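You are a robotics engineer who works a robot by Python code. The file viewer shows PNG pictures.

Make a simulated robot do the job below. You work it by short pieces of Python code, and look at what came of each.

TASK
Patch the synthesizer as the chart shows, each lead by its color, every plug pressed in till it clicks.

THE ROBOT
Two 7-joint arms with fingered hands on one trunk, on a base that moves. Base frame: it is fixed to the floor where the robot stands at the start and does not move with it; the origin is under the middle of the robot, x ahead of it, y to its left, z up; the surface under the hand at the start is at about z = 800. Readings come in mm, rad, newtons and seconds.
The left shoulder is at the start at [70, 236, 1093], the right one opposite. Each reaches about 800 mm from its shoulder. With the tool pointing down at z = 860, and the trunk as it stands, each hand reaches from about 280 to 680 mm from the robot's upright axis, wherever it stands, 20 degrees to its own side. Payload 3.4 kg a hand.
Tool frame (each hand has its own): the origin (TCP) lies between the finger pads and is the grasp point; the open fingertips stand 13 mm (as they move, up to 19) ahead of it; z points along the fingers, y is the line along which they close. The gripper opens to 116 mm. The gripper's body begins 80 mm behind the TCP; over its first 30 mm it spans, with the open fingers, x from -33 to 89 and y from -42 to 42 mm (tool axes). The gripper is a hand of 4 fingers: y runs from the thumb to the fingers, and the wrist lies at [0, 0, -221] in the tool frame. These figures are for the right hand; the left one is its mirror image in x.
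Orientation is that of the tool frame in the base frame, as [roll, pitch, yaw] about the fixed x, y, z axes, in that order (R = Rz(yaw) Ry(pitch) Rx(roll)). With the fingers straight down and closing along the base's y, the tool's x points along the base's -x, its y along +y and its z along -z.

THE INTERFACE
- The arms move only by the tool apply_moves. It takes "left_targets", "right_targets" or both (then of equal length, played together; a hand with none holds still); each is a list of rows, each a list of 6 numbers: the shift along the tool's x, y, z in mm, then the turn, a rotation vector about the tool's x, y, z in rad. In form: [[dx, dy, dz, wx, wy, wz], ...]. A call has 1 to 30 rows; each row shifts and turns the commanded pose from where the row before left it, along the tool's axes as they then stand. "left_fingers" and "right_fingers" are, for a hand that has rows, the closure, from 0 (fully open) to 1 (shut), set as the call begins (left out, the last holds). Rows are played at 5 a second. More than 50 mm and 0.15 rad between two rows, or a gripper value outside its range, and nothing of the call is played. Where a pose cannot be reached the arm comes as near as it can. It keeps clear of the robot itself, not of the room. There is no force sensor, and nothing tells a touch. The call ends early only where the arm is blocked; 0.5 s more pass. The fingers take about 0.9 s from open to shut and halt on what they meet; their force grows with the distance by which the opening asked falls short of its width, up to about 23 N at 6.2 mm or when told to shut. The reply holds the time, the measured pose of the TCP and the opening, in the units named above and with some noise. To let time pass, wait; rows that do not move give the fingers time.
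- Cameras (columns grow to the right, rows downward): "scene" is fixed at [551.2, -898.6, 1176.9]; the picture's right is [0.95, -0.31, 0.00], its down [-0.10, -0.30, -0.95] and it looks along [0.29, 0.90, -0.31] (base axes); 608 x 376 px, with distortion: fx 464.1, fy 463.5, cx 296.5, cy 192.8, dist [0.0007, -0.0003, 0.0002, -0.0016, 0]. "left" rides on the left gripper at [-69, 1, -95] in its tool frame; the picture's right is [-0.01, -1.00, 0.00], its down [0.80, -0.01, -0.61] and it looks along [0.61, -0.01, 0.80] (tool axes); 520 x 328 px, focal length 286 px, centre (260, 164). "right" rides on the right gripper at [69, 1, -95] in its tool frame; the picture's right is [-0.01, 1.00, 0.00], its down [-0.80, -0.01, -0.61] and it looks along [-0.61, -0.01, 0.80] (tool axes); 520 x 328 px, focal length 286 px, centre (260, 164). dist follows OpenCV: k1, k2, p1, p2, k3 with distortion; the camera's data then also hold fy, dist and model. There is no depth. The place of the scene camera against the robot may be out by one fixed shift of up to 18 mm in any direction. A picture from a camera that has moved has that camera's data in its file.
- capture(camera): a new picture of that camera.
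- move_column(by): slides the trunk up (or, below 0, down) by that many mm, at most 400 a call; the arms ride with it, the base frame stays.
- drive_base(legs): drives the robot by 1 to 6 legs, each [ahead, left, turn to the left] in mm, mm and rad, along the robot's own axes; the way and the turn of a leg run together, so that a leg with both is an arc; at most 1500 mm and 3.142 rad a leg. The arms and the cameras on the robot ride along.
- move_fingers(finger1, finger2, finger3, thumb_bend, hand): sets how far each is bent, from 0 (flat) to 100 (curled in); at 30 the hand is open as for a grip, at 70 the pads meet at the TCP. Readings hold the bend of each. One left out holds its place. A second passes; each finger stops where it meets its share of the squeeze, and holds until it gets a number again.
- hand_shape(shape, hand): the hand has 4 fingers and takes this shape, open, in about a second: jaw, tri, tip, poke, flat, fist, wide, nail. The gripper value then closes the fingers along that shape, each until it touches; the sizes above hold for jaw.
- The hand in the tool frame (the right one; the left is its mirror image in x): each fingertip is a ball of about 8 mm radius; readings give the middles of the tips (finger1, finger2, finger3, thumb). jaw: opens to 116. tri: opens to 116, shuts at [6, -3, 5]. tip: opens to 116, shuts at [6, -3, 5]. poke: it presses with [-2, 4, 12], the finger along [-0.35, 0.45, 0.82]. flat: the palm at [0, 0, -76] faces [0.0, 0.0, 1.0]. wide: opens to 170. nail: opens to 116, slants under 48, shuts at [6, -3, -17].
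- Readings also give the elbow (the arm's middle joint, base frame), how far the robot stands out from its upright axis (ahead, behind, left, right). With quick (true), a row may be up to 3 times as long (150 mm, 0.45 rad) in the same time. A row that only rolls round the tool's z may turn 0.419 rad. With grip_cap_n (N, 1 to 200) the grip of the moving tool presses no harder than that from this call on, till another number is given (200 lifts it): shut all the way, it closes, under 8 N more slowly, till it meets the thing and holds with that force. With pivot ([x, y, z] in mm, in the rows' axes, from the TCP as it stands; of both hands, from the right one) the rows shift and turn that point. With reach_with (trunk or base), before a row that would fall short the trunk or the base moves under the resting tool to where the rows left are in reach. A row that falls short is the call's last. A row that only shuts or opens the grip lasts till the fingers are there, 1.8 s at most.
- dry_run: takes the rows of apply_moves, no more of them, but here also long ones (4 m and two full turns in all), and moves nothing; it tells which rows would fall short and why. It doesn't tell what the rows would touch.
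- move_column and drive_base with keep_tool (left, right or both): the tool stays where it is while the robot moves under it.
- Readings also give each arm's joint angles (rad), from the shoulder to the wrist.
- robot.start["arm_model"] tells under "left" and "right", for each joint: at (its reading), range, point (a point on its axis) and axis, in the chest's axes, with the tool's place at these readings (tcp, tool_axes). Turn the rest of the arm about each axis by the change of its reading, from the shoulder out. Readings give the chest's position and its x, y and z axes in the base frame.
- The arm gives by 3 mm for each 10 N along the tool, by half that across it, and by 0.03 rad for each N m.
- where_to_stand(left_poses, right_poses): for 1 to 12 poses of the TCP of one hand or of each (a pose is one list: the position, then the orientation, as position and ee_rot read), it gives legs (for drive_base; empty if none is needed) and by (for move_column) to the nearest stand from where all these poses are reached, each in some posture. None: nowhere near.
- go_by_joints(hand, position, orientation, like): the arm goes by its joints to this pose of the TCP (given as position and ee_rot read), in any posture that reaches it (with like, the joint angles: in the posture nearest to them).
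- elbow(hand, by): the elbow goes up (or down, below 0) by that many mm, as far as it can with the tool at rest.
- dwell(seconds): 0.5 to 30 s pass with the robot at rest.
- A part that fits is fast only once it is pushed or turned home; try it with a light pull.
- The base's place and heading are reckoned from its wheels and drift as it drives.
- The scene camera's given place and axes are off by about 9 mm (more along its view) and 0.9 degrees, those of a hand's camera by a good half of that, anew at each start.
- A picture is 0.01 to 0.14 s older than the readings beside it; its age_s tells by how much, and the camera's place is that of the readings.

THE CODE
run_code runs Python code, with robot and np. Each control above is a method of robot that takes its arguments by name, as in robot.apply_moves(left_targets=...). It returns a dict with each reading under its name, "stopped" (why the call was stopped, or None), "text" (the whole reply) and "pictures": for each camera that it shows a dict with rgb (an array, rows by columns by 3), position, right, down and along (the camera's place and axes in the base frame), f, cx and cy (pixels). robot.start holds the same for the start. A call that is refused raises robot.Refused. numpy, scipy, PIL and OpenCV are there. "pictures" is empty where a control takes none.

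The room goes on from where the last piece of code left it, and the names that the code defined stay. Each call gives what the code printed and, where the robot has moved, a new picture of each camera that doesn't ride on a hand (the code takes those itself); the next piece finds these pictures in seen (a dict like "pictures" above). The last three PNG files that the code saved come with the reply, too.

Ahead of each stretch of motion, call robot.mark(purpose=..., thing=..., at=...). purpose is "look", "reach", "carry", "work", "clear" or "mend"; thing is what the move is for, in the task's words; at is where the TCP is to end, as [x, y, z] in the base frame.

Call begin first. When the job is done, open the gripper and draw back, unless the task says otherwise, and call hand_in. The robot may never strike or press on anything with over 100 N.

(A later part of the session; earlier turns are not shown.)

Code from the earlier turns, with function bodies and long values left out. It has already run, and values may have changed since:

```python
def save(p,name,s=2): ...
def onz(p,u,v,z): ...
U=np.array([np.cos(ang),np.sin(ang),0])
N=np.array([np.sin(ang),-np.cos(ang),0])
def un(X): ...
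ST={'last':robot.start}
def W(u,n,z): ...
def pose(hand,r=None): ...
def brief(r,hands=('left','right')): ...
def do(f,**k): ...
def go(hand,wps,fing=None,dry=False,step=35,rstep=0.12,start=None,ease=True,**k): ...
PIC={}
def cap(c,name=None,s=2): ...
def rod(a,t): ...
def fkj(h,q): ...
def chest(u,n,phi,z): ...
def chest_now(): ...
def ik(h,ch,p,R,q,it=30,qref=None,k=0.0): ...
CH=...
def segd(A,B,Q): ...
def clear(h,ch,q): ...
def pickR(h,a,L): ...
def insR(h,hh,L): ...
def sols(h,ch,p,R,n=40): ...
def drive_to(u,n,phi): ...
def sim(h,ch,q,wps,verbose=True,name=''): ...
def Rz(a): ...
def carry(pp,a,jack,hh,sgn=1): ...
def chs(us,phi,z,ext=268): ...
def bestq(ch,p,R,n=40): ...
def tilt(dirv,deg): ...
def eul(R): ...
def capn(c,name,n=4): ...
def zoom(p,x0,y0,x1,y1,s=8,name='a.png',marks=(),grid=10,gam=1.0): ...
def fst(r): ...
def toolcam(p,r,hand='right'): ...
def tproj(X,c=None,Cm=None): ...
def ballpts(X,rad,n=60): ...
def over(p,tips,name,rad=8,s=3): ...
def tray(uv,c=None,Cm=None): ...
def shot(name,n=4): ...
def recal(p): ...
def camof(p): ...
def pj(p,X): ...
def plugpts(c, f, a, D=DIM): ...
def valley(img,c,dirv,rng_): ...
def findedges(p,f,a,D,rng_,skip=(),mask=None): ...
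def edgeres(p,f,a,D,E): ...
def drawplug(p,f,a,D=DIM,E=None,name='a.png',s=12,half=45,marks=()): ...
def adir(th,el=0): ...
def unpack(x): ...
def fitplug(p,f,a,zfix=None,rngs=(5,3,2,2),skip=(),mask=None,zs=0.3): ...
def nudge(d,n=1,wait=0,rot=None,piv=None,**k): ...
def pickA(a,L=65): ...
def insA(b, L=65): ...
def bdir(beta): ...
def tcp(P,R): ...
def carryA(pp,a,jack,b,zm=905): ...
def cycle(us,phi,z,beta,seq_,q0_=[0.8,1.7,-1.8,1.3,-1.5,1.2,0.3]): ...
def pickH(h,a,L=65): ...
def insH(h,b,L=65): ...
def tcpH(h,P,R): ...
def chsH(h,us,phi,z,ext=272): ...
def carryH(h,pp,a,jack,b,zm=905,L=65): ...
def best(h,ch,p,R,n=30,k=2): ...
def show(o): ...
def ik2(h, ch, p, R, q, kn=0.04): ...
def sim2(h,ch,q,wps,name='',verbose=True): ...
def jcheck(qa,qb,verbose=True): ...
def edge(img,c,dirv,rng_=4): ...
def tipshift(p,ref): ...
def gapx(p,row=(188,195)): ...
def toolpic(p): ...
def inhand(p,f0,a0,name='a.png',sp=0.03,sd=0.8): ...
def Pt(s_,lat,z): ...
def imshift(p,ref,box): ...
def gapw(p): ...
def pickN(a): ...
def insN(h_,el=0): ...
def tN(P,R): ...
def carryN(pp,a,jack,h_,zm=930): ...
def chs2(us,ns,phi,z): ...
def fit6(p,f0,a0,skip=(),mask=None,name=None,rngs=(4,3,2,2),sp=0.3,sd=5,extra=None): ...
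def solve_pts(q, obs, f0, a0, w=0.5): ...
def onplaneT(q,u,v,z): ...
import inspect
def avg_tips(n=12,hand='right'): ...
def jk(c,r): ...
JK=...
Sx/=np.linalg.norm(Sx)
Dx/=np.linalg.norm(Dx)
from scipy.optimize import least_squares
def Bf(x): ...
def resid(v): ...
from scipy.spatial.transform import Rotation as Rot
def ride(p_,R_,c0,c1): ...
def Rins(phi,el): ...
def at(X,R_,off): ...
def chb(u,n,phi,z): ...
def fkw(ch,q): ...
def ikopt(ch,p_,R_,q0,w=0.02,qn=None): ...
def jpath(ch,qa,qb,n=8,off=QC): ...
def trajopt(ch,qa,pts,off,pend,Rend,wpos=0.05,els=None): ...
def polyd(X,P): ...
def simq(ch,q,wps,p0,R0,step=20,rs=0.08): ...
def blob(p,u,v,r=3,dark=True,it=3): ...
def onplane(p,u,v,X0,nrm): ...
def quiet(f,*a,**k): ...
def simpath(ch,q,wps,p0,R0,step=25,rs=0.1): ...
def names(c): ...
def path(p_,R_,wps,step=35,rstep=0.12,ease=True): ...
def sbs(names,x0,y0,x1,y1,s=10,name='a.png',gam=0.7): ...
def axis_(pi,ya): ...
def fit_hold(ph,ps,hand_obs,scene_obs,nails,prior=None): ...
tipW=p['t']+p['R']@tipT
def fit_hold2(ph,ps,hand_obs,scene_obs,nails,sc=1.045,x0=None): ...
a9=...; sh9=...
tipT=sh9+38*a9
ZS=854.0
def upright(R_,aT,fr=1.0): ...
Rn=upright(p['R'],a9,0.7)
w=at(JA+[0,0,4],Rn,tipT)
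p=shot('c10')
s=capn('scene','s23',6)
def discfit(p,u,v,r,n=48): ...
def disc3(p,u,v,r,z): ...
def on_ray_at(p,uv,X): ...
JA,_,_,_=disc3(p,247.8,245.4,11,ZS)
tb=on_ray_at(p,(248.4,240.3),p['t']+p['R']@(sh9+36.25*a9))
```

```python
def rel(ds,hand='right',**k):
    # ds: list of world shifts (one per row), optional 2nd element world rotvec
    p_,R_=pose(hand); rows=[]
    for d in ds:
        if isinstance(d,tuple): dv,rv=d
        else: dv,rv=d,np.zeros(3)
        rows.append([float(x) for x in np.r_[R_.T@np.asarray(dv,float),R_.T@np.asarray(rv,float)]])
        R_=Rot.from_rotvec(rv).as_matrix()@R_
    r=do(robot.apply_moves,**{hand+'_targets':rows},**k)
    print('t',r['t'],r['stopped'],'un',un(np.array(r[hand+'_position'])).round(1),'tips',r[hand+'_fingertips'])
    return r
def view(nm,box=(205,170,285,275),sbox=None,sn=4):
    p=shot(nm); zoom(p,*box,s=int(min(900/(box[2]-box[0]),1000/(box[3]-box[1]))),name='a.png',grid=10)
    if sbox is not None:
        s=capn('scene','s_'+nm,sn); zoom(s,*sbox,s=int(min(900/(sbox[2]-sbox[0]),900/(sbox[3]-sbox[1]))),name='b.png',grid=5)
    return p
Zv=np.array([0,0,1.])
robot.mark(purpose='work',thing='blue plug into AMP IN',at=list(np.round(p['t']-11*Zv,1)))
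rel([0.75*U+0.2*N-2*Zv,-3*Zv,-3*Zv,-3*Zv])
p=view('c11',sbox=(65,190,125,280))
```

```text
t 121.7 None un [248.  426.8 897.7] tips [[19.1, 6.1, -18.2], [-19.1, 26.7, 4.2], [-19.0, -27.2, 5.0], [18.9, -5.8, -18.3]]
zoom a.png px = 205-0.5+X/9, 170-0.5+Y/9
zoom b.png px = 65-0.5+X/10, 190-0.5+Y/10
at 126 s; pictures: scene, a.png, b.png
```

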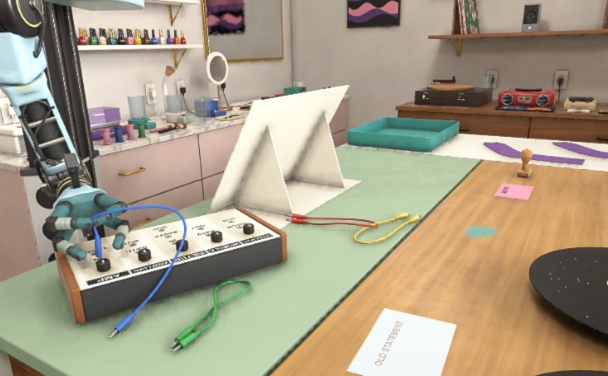

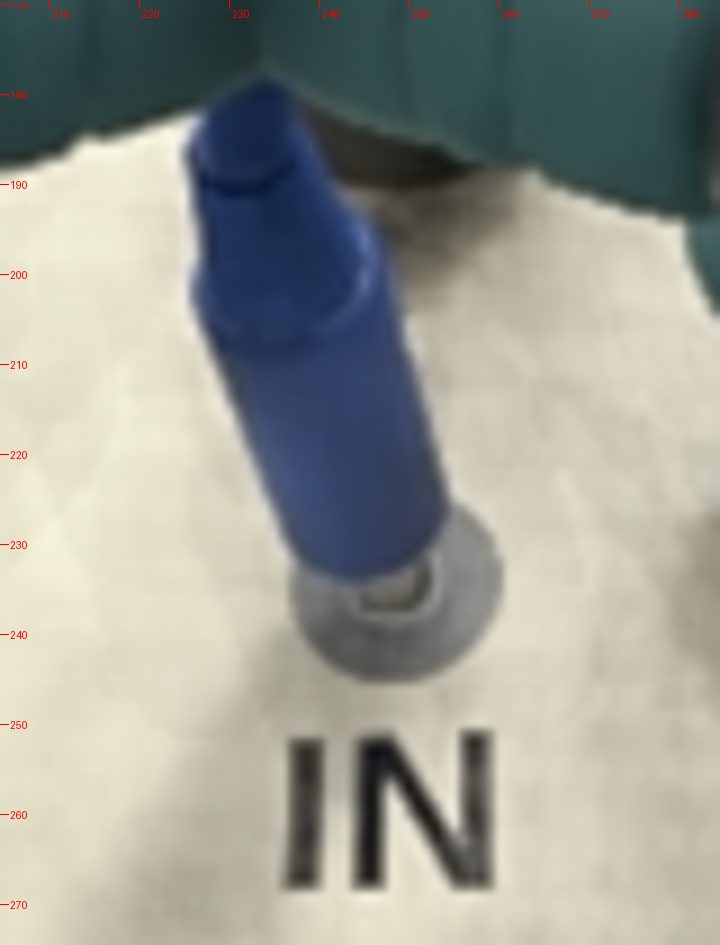

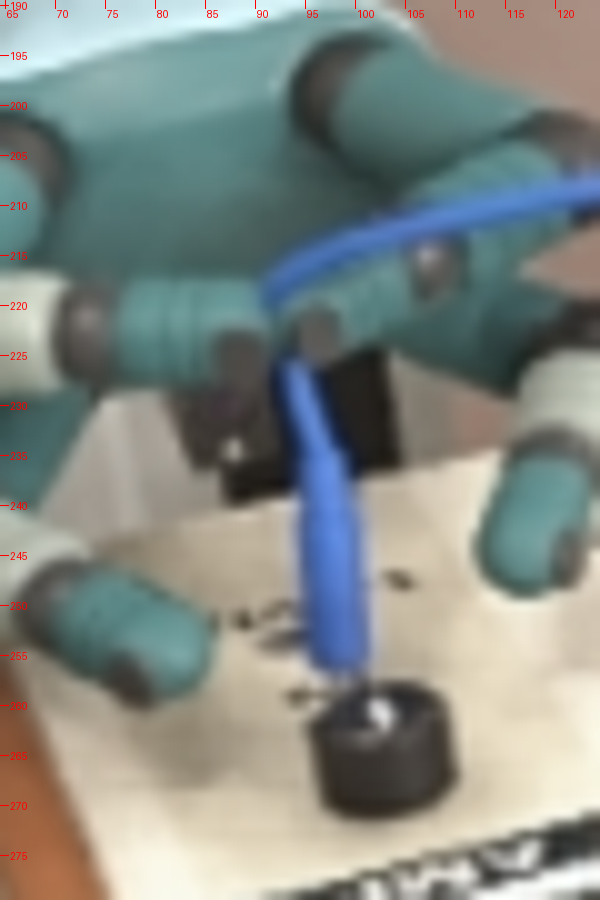

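```python
p=PIC['c11']
JA,D_,n_,sd_=disc3(p,248.5,234.5,11.5,ZS); print(un(JA).round(2),D_,n_,sd_, 'in tool',(p['R'].T@(JA-p['t'])).round(1))
zoom(p,215,172,270,252,s=12,name='a.png',grid=5,gam=0.6)
sh11,a11=fit_hold2(p,PIC['s_c11'],[(-11.3,(231.3,184.5),0.6),(0,(235.8,199.2),0.5),(24,(244.3,225.5),0.4)],
   [(24,(98.3,255.8),0.6)],[((19,5.6,-8.5),(88.3,224.8),0.7),((19,-5.6,-8.5),(96.3,223.0),0.7)])
for L_ in (0,12,24,35): print(L_,un(p['t']+p['R']@(sh11+L_*a11)-JA).round(1))
print(un(p['t']).round(1),un(PIC['c10']['t']).round(1))
```

```text
[250.52 417.88 854.  ] 12.362249631188929 38 0.391544053451911 in tool [-43.8   3.    0.9]
zoom a.png px = 215-0.5+X/12, 172-0.5+Y/12
res [-0.2 -0.4  0.3  0.5 -0.2 -0.1 -0.5  0.2  0.2 -0.1  0.4 -0.2]
sh [-11.1  -1.3  -6.4] pitch 12.8 yaw 5.9 off [0.8 7. ] sd [0.88 0.17 0.9  0.01 0.01 0.4  0.48]
tip [-48.    2.6   1.9] at P [-19.   -0.4  -4.6]
0 [ 2.4  0.8 33.7]
12 [ 1.8  0.7 21.7]
24 [1.2 0.5 9.7]
35 [ 0.6  0.3 -1.3]
[247.8 425.9 897.1] [246.2 426.3 906.5]
at 126 s; pictures: a.png
```

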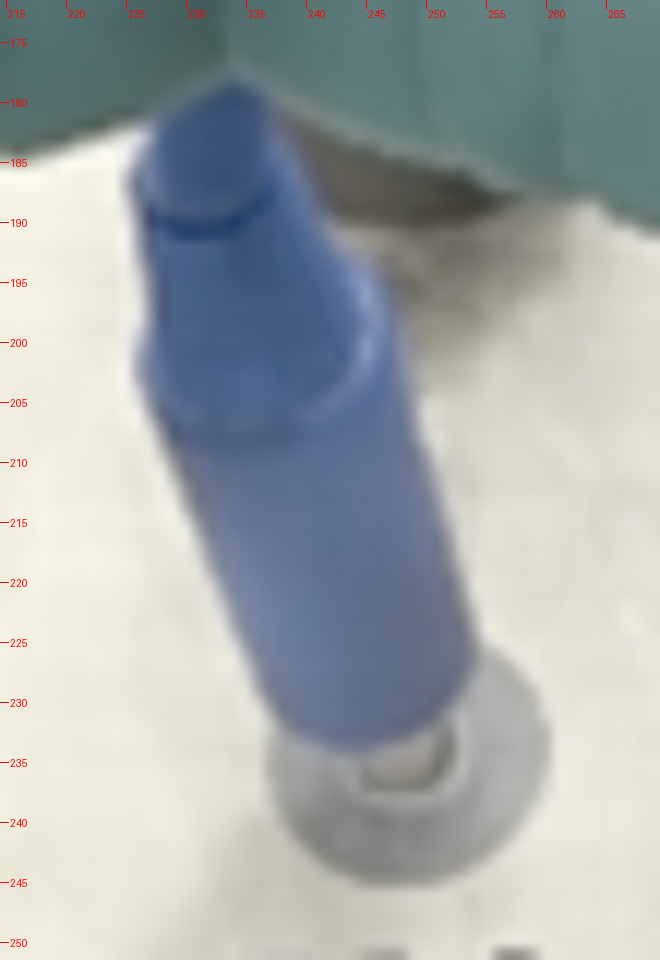

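```python
QH=np.array([19.,-1,-15]); PP=np.array([-19.,0,5])
Q0=p['t']+p['R']@QH
yh=np.cross(Zv,p['R'][:,2]); yh/=np.linalg.norm(yh)   # horizontal axis; + turn tips the fingers down
for dd in (11,13,15):
    Rn=Rot.from_rotvec(yh*np.radians(dd)).as_matrix()@p['R']
    for hh in (22,24):
        w=at(JA+0.3*U+0.2*N+hh*Zv,Rn,PP); dQ=w[0]+Rn@QH-Q0
        print(dd,hh,'el %.1f'%np.degrees(np.arcsin(-Rn[2,2])),'dQ (Sx,Dx,z)',round(dQ@Sx,1),round(dQ@Dx,1),round(dQ[2],1))
```

```text
11 22 el 23.3 dQ (Sx,Dx,z) -1.4 -1.1 -0.1
11 24 el 23.3 dQ (Sx,Dx,z) -1.4 -1.1 1.9
13 22 el 25.3 dQ (Sx,Dx,z) -1.3 0.4 0.0
13 24 el 25.3 dQ (Sx,Dx,z) -1.3 0.4 2.0
15 22 el 27.3 dQ (Sx,Dx,z) -1.3 1.9 0.1
15 24 el 27.3 dQ (Sx,Dx,z) -1.3 1.9 2.1
at 126 s; pictures: none, as the robot has not moved
```

```python
Rn=Rot.from_rotvec(yh*np.radians(13)).as_matrix()@p['R']
w=at(JA+0.2*U+0.2*N+22.7*Zv,Rn,PP)
robot.mark(purpose='work',thing='blue plug into AMP IN',at=list(np.round(w[0],1)))
go('right',[w],step=12,rstep=0.09,start=(p['t'],p['R']))
p=view('c12',box=(195,165,295,265),sbox=(65,190,125,280))
JA2,D_,n_,sd_=disc3(p,*pj(p,JA),11.5,ZS); print(un(JA2).round(2),D_,n_,sd_,'PP-JA',un(p['t']+p['R']@PP-JA2).round(1))
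```

```text
t 127.6 stopped None base [441.6, 368.5, -0.269] chest [444.1, 371.0, 1420.7]
right p [ 457.3 -172.2  895.2] un [247.02 421.61 895.2 ] gap 0.0 q [-0.187, 1.093, -1.377, 1.593, 2.574, 1.541, 1.349] elb un [ 225.6   302.35 1270.9 ]
 err [-0.67 -1.35 -0.79] [ 0.09  0.2  -0.24]
zoom a.png px = 195-0.5+X/9, 165-0.5+Y/9
zoom b.png px = 65-0.5+X/10, 190-0.5+Y/10
[250.15 417.71 854.  ] 12.3139856996651 36 0.2838420806671085 PP-JA [-0.6  0.2 22.6]
at 128 s; pictures: scene, a.png, b.png
```

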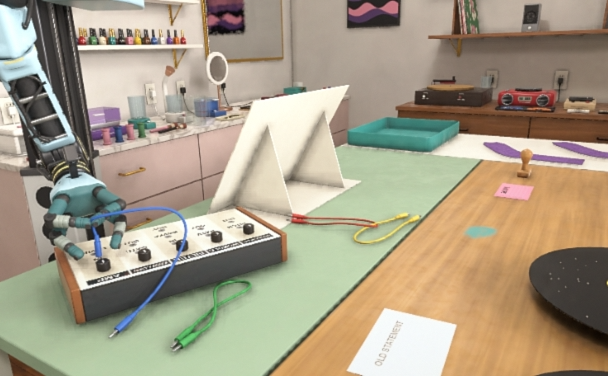

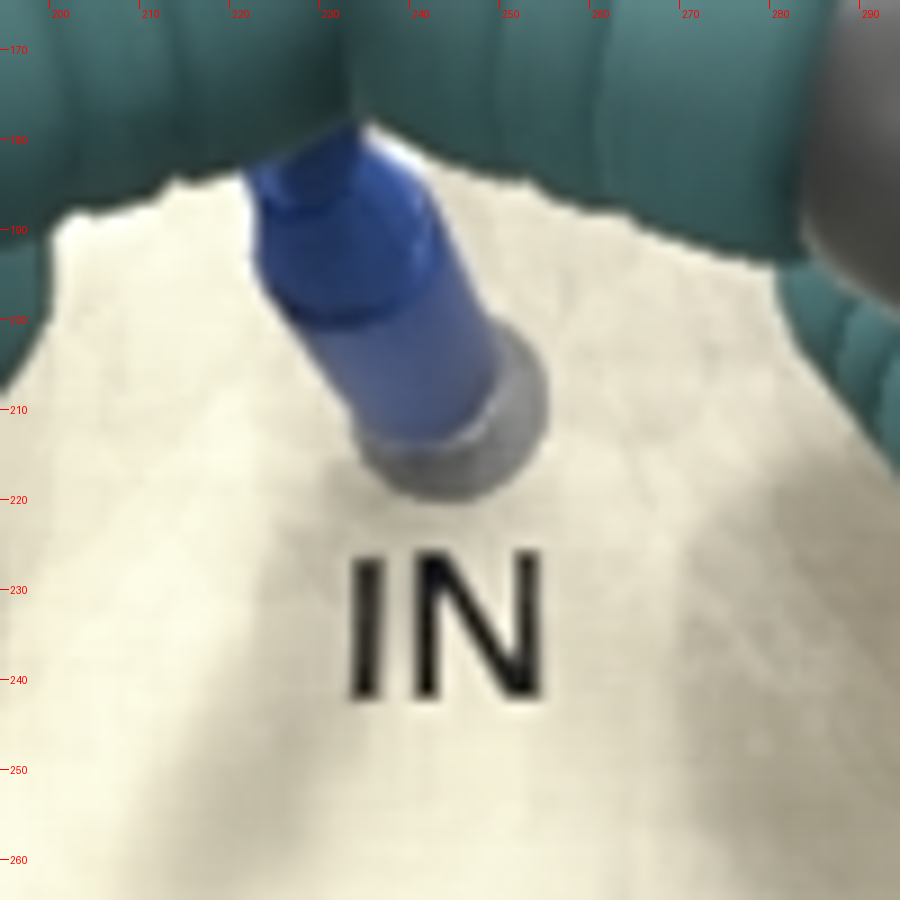

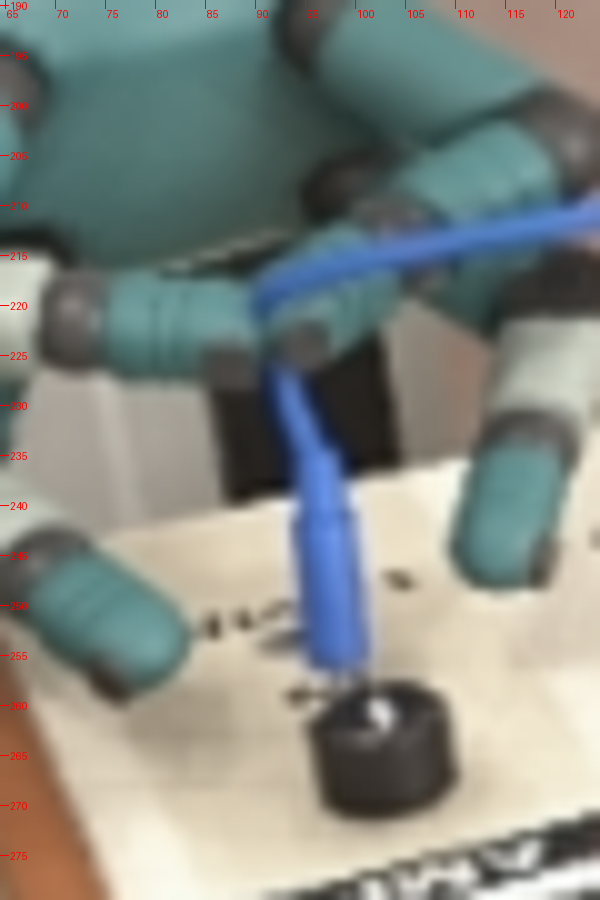

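```python
for uv,h_ in (((233.3,191.3),33.7),((241.3,205.8),9.7)): print(un(onz(p,*uv,ZS+h_)-JA2).round(1))
r=do(robot.move_fingers,hand='right',finger2=74,finger3=74)
print(r['t'],r['right_fingertips'],r['right_bend'])
p=view('c13',box=(195,165,295,265),sbox=(65,190,125,280))
```

```text
[ 2.5 -1.5 33.7]
[ 1.1 -0.8  9.7]
128.7 [[19.1, 6.1, -18.2], [-19.2, 10.0, 2.8], [-19.1, -12.0, 4.1], [18.9, -5.8, -18.3]] [77.0, 69.0, 68.0, 56.0]
zoom a.png px = 195-0.5+X/9, 165-0.5+Y/9
zoom b.png px = 65-0.5+X/10, 190-0.5+Y/10
at 129 s; pictures: scene, a.png, b.png
```

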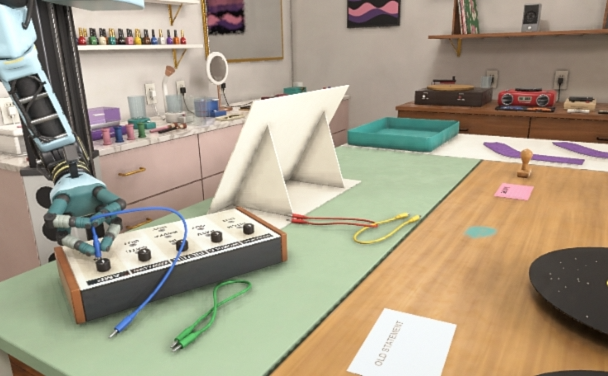

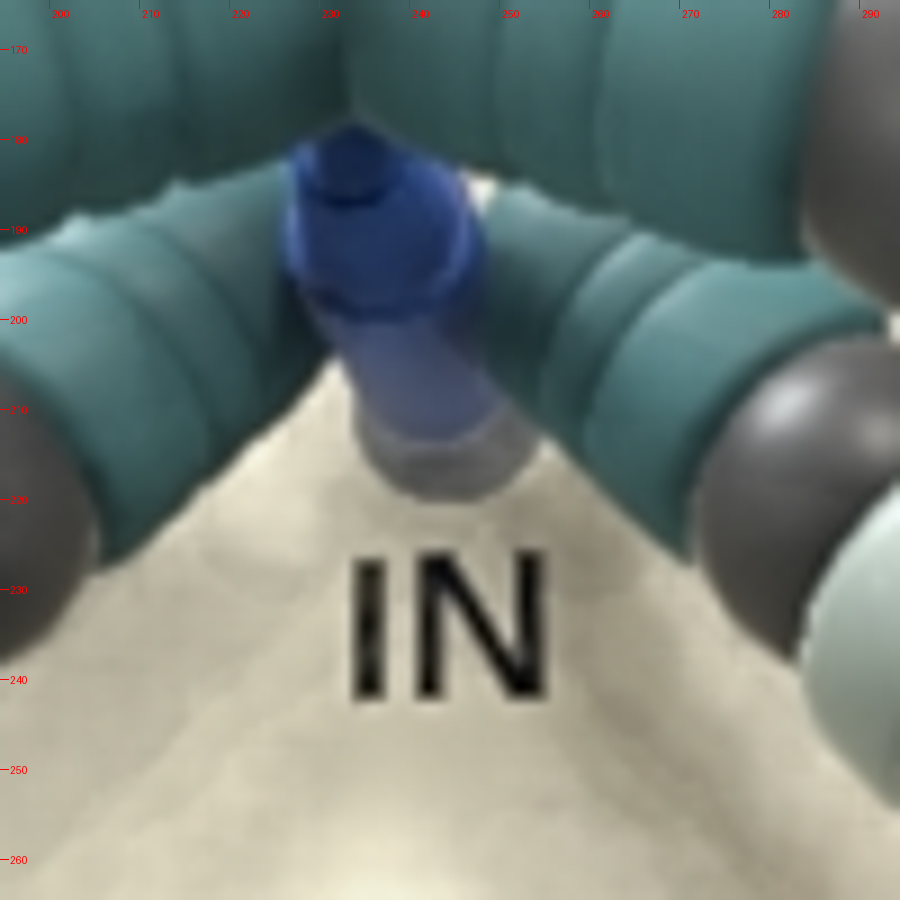

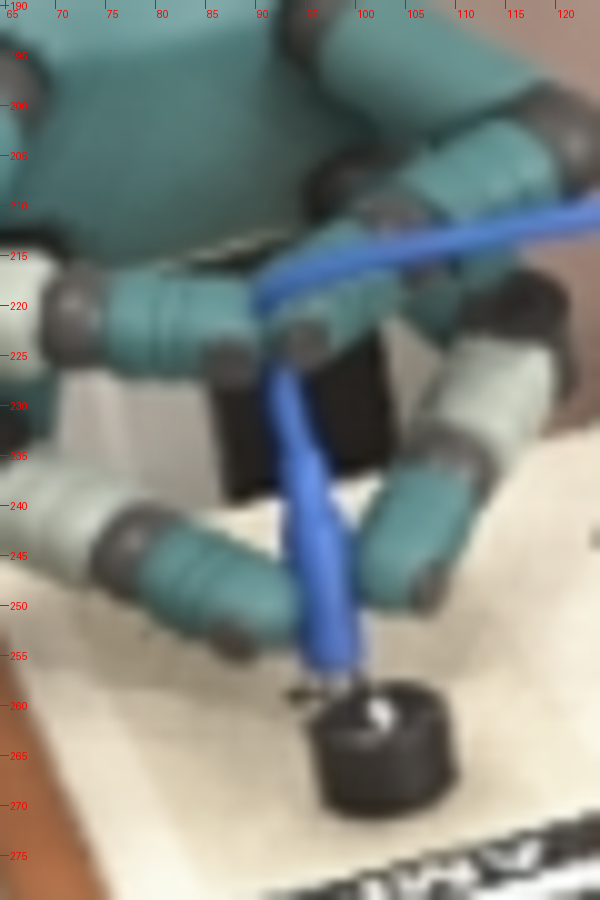

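```python
for uv,h_ in (((237.5,190.3),33.7),((242.5,205.8),9.7)): print(un(onz(p,*uv,ZS+h_)-JA2).round(1))
t0_=p['t'].copy()
robot.mark(purpose='work',thing='blue plug pressed home in AMP IN',at=list(np.round(p['t']-12*Zv,1)))
rel([-3*Zv]*4+[0*Zv])
p=view('c14',box=(195,165,295,265),sbox=(65,190,125,280))
print(un(p['t']-t0_).round(1), np.degrees(np.arcsin(-p['R'][2,2])),np.degrees(np.arcsin(-PIC['c13']['R'][2,2])))
```

```text
[ 0.9 -1.8 33.7]
[ 0.7 -1.   9.7]
t 129.9 None un [247.2 423.1 884.9] tips [[19.1, 6.1, -18.2], [-19.2, 10.0, 2.8], [-18.9, -11.6, 3.8], [18.9, -5.8, -18.3]]
zoom a.png px = 195-0.5+X/9, 165-0.5+Y/9
zoom b.png px = 65-0.5+X/10, 190-0.5+Y/10
[  0.2   0.6 -11.1] 25.254157018648193 25.422030243257435
at 130 s; pictures: scene, a.png, b.png
```

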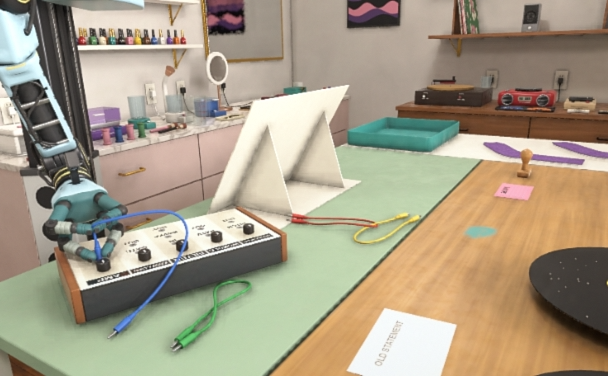

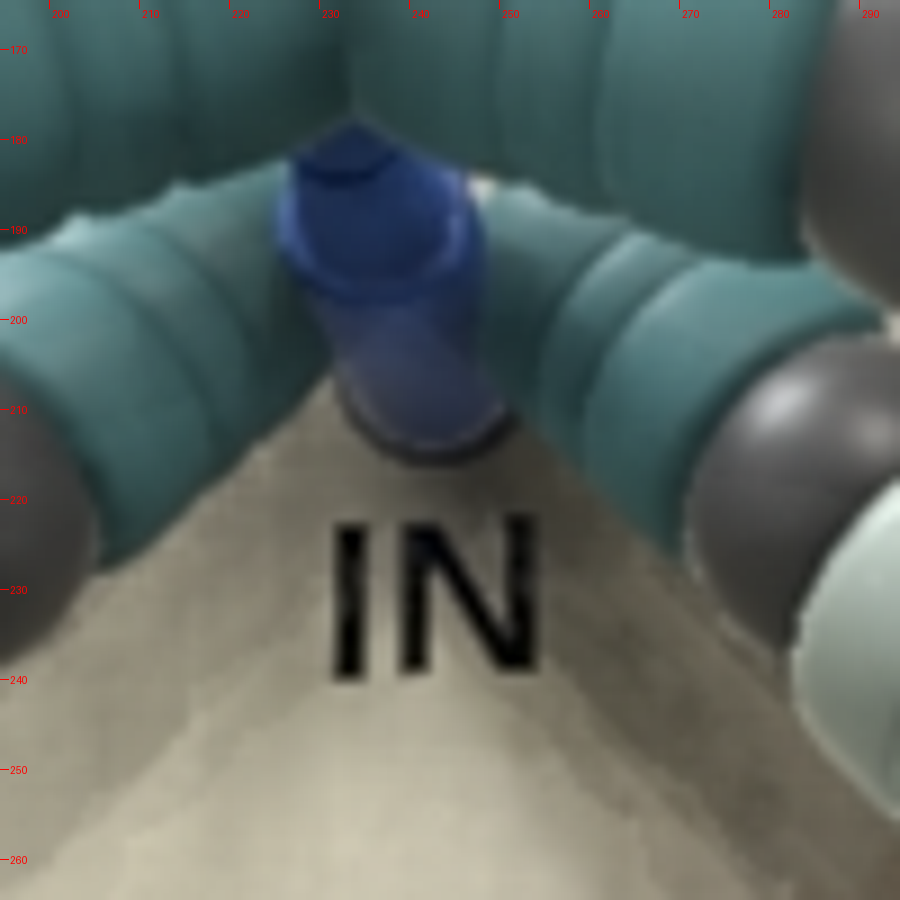

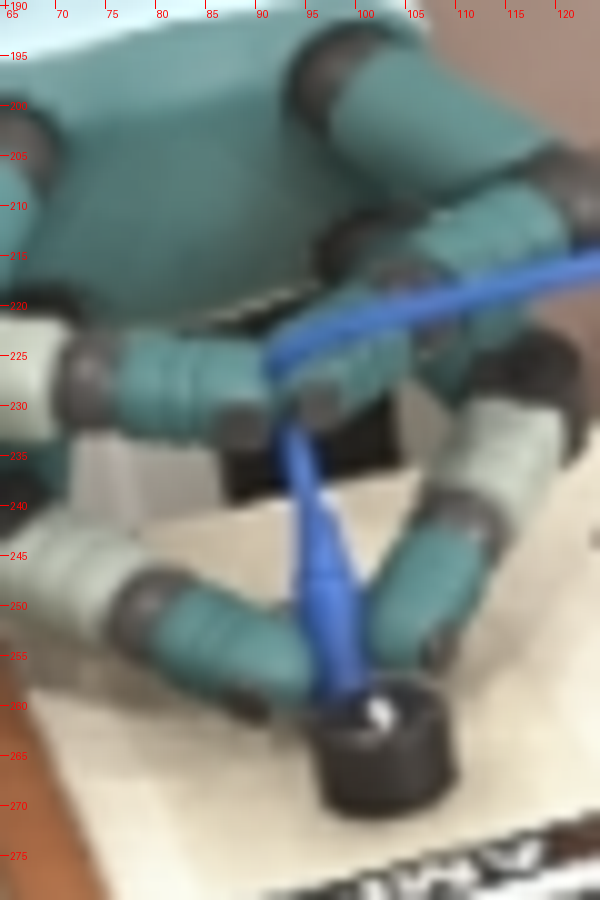

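```python
capn('scene','s_c14',10)
rel([-2.5*Zv,0*Zv])
p=shot('c15'); capn('scene','s_c15',10); save(p,'c15.png')
sbs(['c14','c15'],215,172,265,245,s=11,name='a.png',gam=0.6)
sbs(['s_c13','s_c14','s_c15'],85,215,112,265,s=14,name='b.png',gam=1.0)
print(un(p['t']-t0_).round(1), np.degrees(np.arcsin(-p['R'][2,2])))
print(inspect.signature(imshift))
for nm in ('c12','c13','c14','c15'):
    pq=PIC[nm]; uv=pj(pq,JA2-37*Dx); b_=blob(pq,*uv,r=6.0); print(nm,uv.round(1),b_.round(2))
```

```text
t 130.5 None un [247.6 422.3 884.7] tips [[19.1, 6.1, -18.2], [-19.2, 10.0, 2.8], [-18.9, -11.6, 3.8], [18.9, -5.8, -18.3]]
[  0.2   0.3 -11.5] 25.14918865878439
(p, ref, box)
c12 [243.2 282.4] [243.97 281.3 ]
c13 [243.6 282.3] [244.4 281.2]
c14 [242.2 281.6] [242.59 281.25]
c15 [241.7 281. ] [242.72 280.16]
at 130 s; pictures: scene, c15.png, a.png, b.png
```

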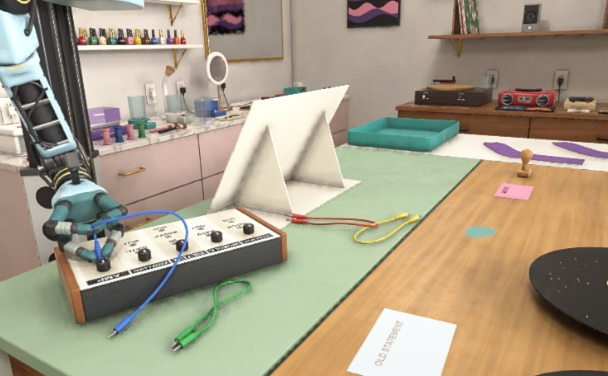

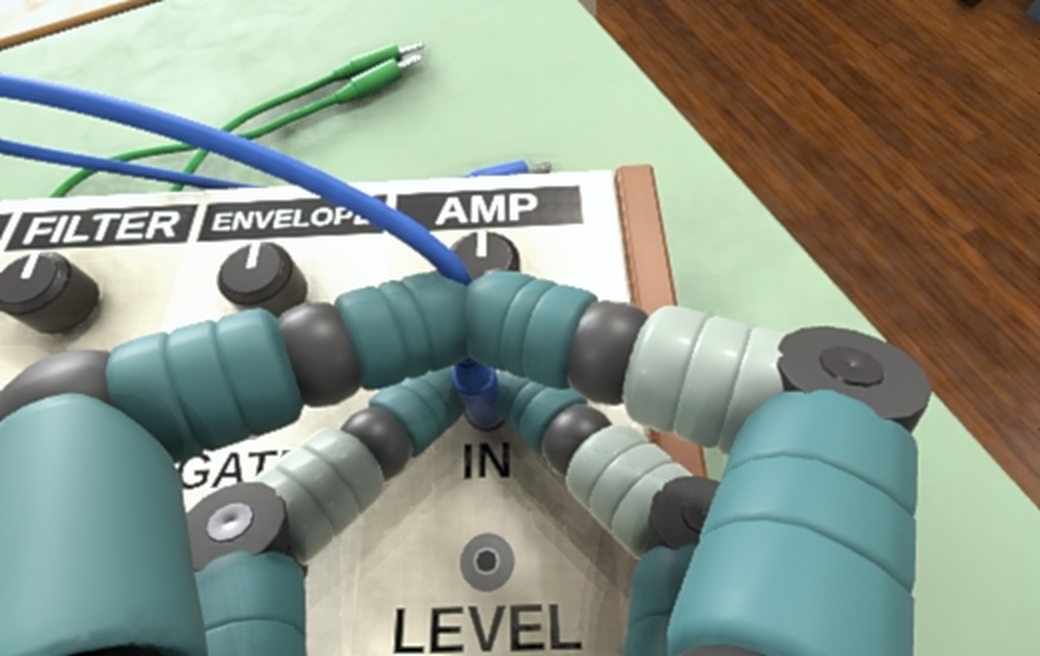

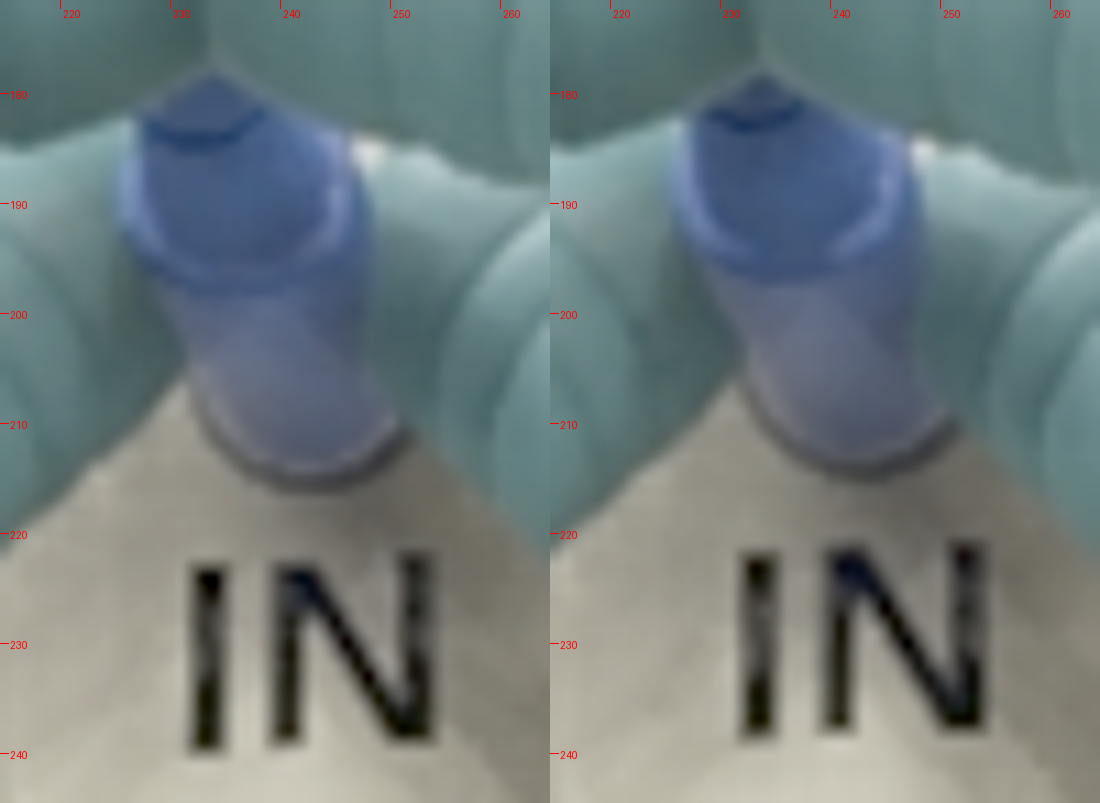

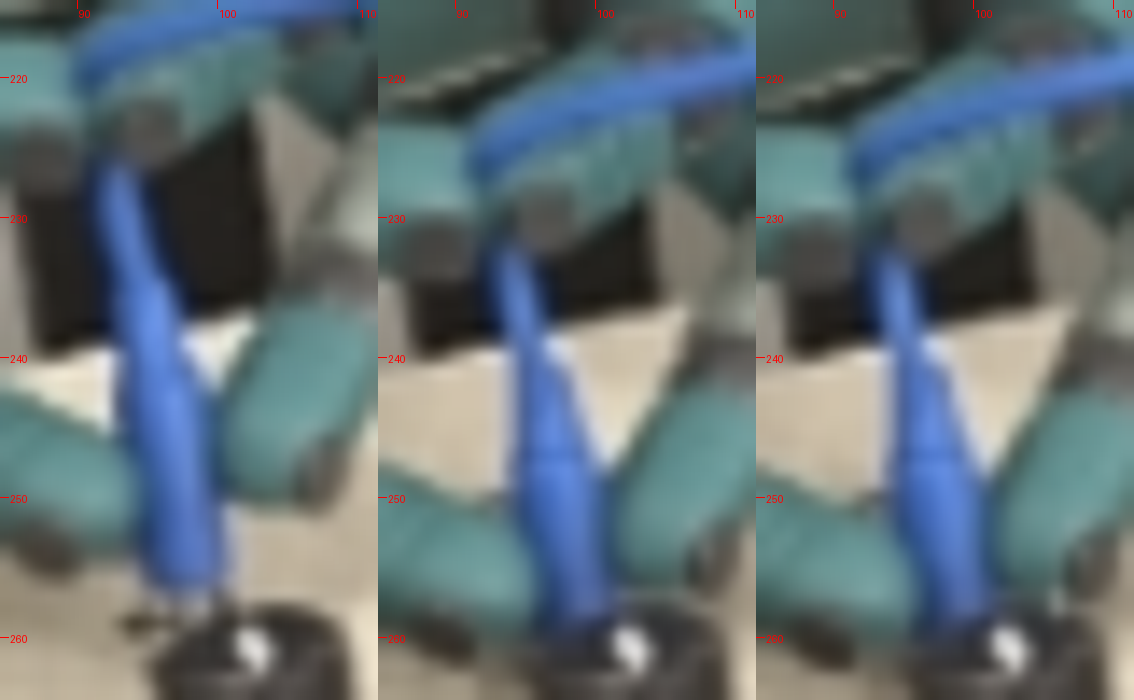

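```python
robot.mark(purpose='work',thing='light pull on the blue plug in AMP IN',at=list(np.round(p['t']+1.5*Zv,1)))
rel([2.5*Zv,2.0*Zv,0*Zv])
p=shot('c16'); capn('scene','s_c16',10)
sbs(['c15','c16'],215,172,265,245,s=11,name='a.png',gam=0.6)
sbs(['s_c15','s_c16'],85,215,112,265,s=14,name='b.png',gam=1.0)
print(un(p['t']-t0_).round(1), np.degrees(np.arcsin(-p['R'][2,2])))
```

```text
t 131.2 None un [248.5 422.7 885.1] tips [[19.1, 6.1, -18.2], [-19.0, 9.5, 4.3], [-18.9, -11.6, 3.8], [18.9, -5.8, -18.3]]
[  0.6   0.4 -11.1] 25.467949383857313
at 131 s; pictures: scene, a.png, b.png
```

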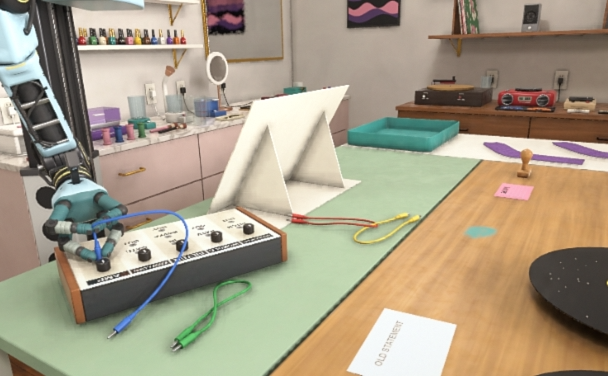

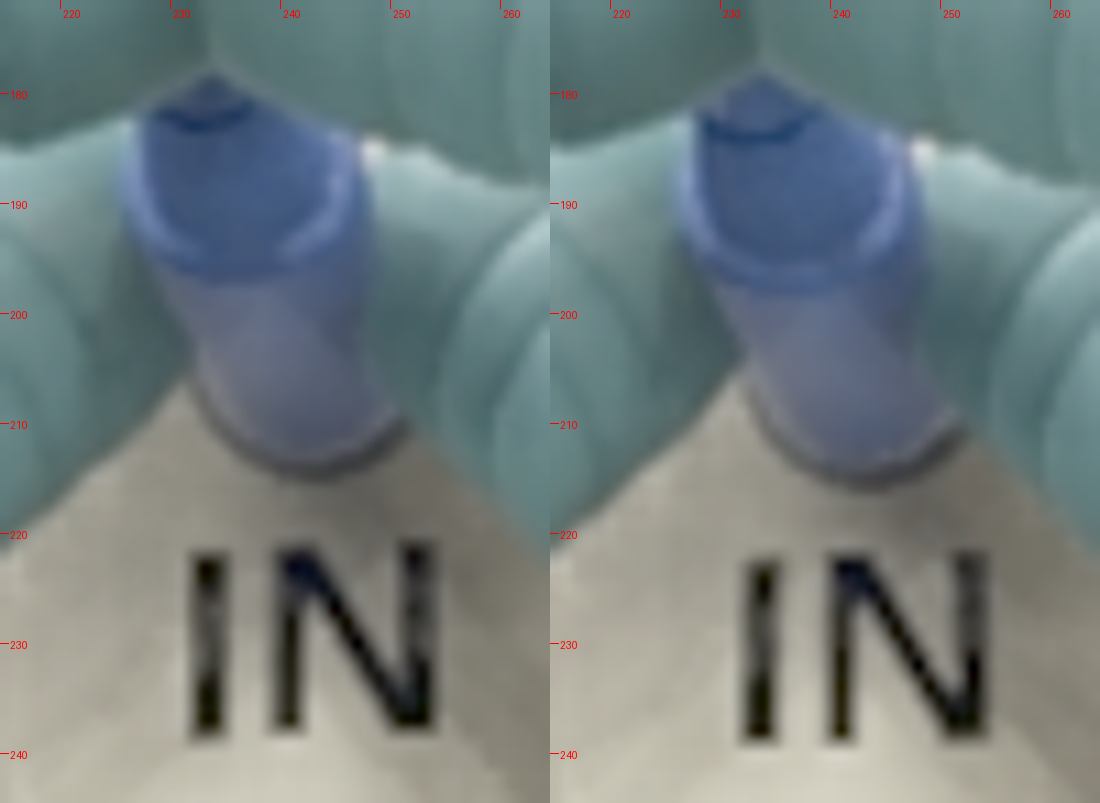

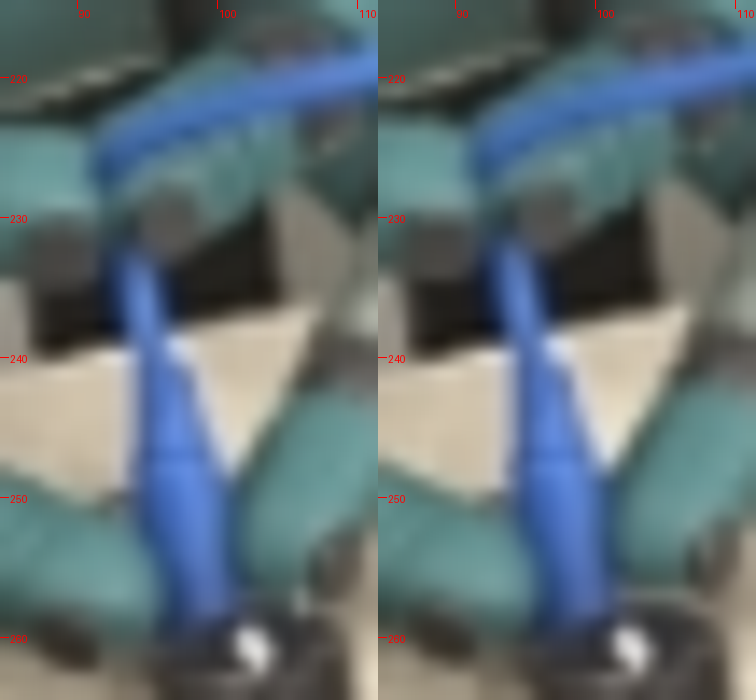

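```python
JK0={k:v.copy() for k,v in JK.items()}
def setgrid(JAx,a=60.8,b=36.6):
    g={'ampin':(0,0),'level':(0,1),'gate':(1,0),'envout':(1,1),'fin':(2,0),'sweep':(2,1),'fout':(2,2),'rate':(3,0),'wout':(3,1),'pitch':(4,0),'oout':(4,1)}
    return {k:JAx+c*a*Sx-r_*b*Dx for k,(c,r_) in g.items()},[JAx+c*a*Sx+41*Dx for c in range(5)]
JK,KN=setgrid(JA2)
def hp(nm,x): return PIC[nm]['t']+PIC[nm]['R']@np.array(x,float)
SOBS=[(W(609.6,575.8,803.5),(309.5,232.3)),(W(607.6,617,803.5),(327.5,236.3)),(W(543.5,695.2,803.5),(349.3,257.3)),
 (hp('c5',(-19,0,-8.3)),(135,31.5)),(hp('c5',(19,0,-8.3)),(165.7,31.8)),
 (hp('c7',(19,5.6,-8.5)),(70.3,172.3)),(hp('c9',(19,5.6,-8.5)),(82.3,201.3)),(hp('c11',(19,5.6,-8.5)),(88.3,224.8)),(JK['level'],(94,253.5)),
 (hp('c3',(-19.3,0.8,-19)),(331.7,135.0)),(hp('c4',(-19.3,0.8,-19)),(344.5,26.0))]
S0=PIC['s22']; print({k:S0[k] for k in S0 if k!='rgb' and k!='sd'})
def scam(s,v):
    q_=dict(s); M=Rot.from_rotvec(v[3:6]).as_matrix()
    q_['position']=np.array(s['position'])+v[:3]
    for k in ('right','down','along'): q_[k]=M@np.array(s[k])
    return q_
def f(v): 
    q_=scam(S0,v); return np.r_[np.concatenate([pj(q_,X)-uv for X,uv in SOBS]),v[:3]/25,v[3:]/0.02]
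o=least_squares(f,np.zeros(6)); SV=o.x; print(SV.round(3)); print(o.fun.round(1))
s=scam(capn('scene','s24',10),SV)
zoom(s,270,195,430,255,s=7,name='a.png',grid=10)
zoom(s,280,205,320,232,s=26,name='b.png',grid=5)
```

```text
{'position': array([ 551.2, -898.6, 1176.9]), 'right': array([ 0.95, -0.31,  0.  ]), 'down': array([-0.1 , -0.3 , -0.95]), 'along': array([ 0.29,  0.9 , -0.31]), 'f': 464.1, 'cx': 296.5, 'cy': 192.8, 'fy': 463.5, 'dist': array([ 0., -0.,  0., -0.,  0.]), 'model': 'radial', 'age_s': 0.032}
[ -0.43  23.83 -10.46   0.01   0.02  -0.  ]
[-0.2  0.4 -0.6  0.8 -1.3  1.3 -1.1  0.2  0.9 -0.4  0.8  0.3  0.8 -0.2  0.3  0.3  0.1 -0.2 -0.5 -0.7  0.3 -1.7 -0.   1.  -0.4  0.7  1.  -0.2]
zoom a.png px = 270-0.5+X/7, 195-0.5+Y/7
zoom b.png px = 280-0.5+X/26, 205-0.5+Y/26
at 131 s; pictures: a.png, b.png
```

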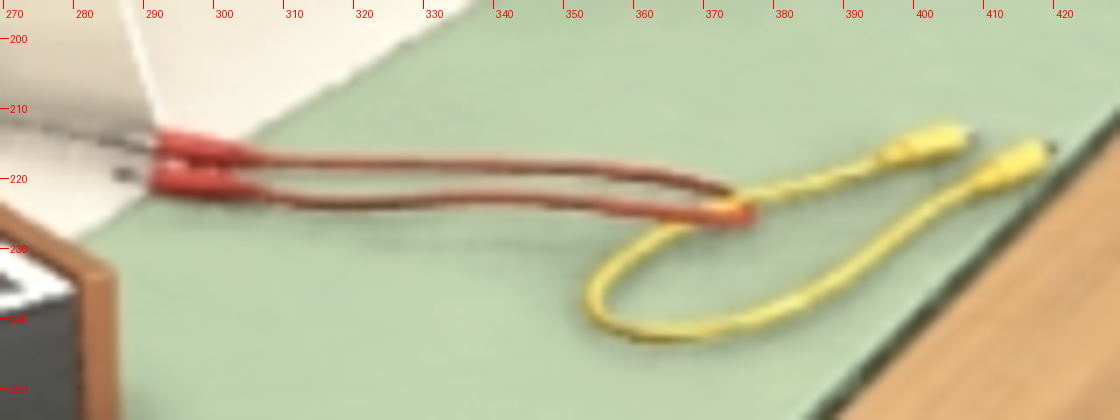

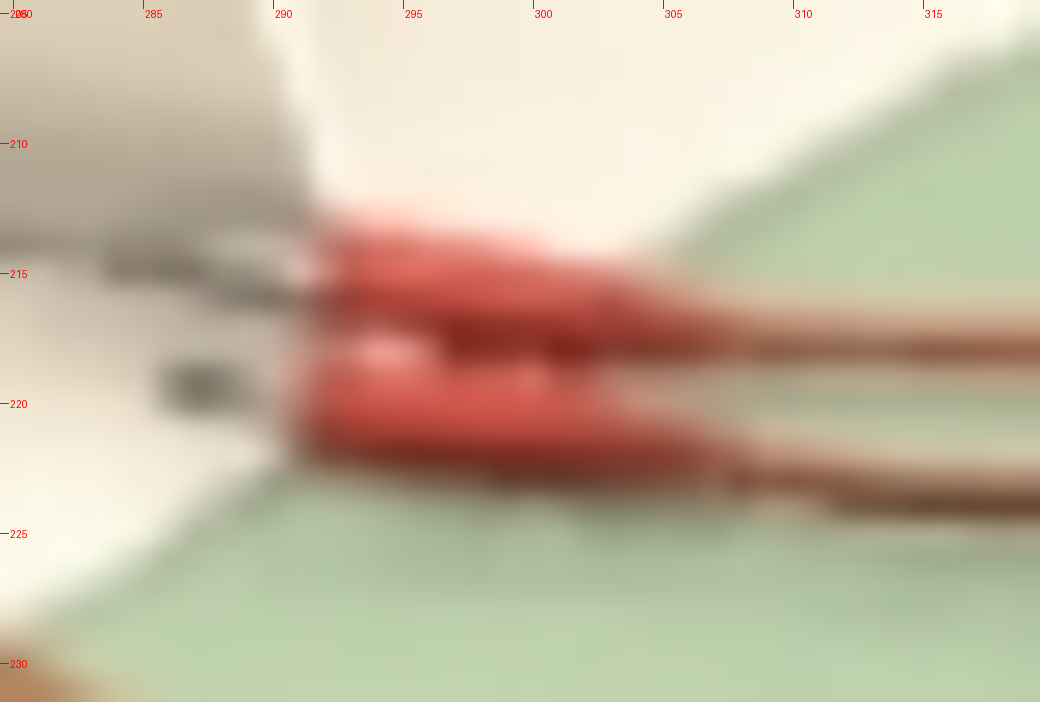

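```python
for nm,uv,z in [('Ra front',(290.8,220),804.5),('Ra rel',(307,222),803.5),('Rb front',(291.7,214.8),805.5),('Rb rel',(307,216.7),803.5),('red bend',(376,225),806),('red a mid',(340,222.7),810),
  ('Y1 front',(407,214.2),803.5),('Y1 rel',(395,217),803.5),('Y2 front',(418,216.5),803.5),('Y2 rel',(408.5,221),803.5),('ybend',(354,238),801),('ybend2',(365,242.5),801),
  ('support foot',(291.7,214),801),('plate edge',(280,229),800),('plate edge2',(337,195),800),('plate corner',(360.5,181),800),('B2 tip',(109,337.5),801),('G1',(176,346),803.5)]:
    print(nm,un(onz(s,*uv,z)).round())
CHu=np.array([un(x) for x in CH]) if abs(CH[:,1].mean())<300 else CH
print(CH.shape,CH.min(0),CH.max(0))
save(s,'s.png')
```

```text
Ra front [648. 506. 804.]
Ra rel [657. 541. 804.]
Rb front [673. 492. 806.]
Rb rel [684. 525. 804.]
red bend [707. 677. 806.]
red a mid [673. 611. 810.]
Y1 front [804. 707. 804.]
Y1 rel [776. 691. 804.]
Y2 front [803. 733. 804.]
Y2 rel [767. 724. 804.]
ybend [635. 662. 801.]
ybend2 [626. 690. 801.]
support foot [687. 483. 801.]
plate edge [603. 508. 800.]
plate edge2 [859. 506. 800.]
plate corner [998. 504. 800.]
B2 tip [180. 527. 801.]
G1 [211. 620. 804.]
(624, 3) [667.67  12.33 800.  ] [1104.01  405.81 1062.  ]
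at 131 s; pictures: s.png
```

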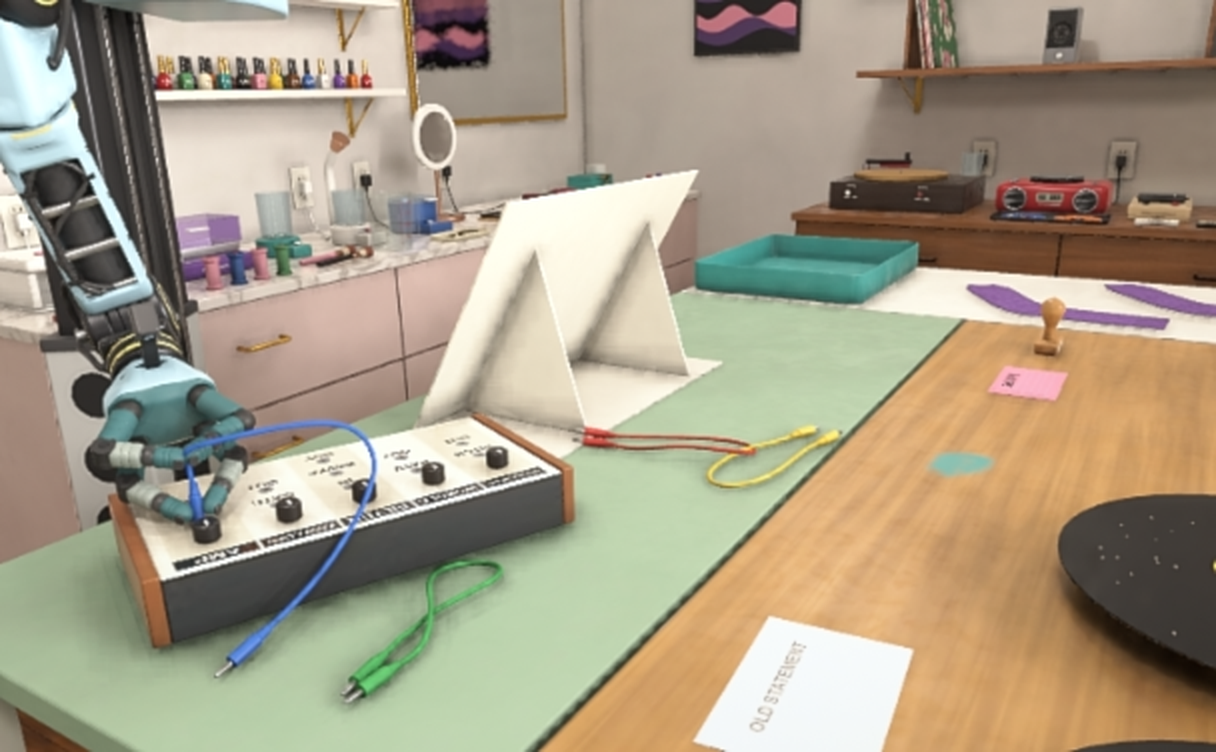

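```python
p4=PIC['c4']
print('plate corner',un(onz(p4,146,13.5,800)).round(), 'edge',un(onz(p4,50,1.5,800)).round())
for u_ in (590,600,610):
    print(u_,'top near',un(onplane(s,253,102.3,W(u_,0,0),U)).round(),'bottom',un(onplane(s,209,212,W(u_,0,0),U)).round())
for u_ in (995,1010): print('top far',un(onplane(s,348.5,85.3,W(u_,0,0),U)).round())
print('support apex',un(onplane(s,268,124,W(685,0,0),U)).round())
Cu=np.array([un(x) for x in CH]); print(Cu.min(0),Cu.max(0),Cu[Cu[:,2]>1055][:3])
save(PIC['chart'],'a.png')
```

```text
plate corner [587. 505. 800.] edge [585. 372. 800.]
590 top near [ 590.  465. 1059.] bottom [590. 324. 808.]
600 top near [ 600.  457. 1058.] bottom [600. 314. 803.]
610 top near [ 610.  449. 1056.] bottom [610. 304. 798.]
top far [ 995.  466. 1057.]
top far [1010.  458. 1056.]
support apex [ 685.  428. 1000.]
[600. 320. 800.] [1040.  515. 1062.] [[ 600.  470. 1062.]
 [ 620.  470. 1062.]
 [ 640.  470. 1062.]]
at 131 s; pictures: a.png
```

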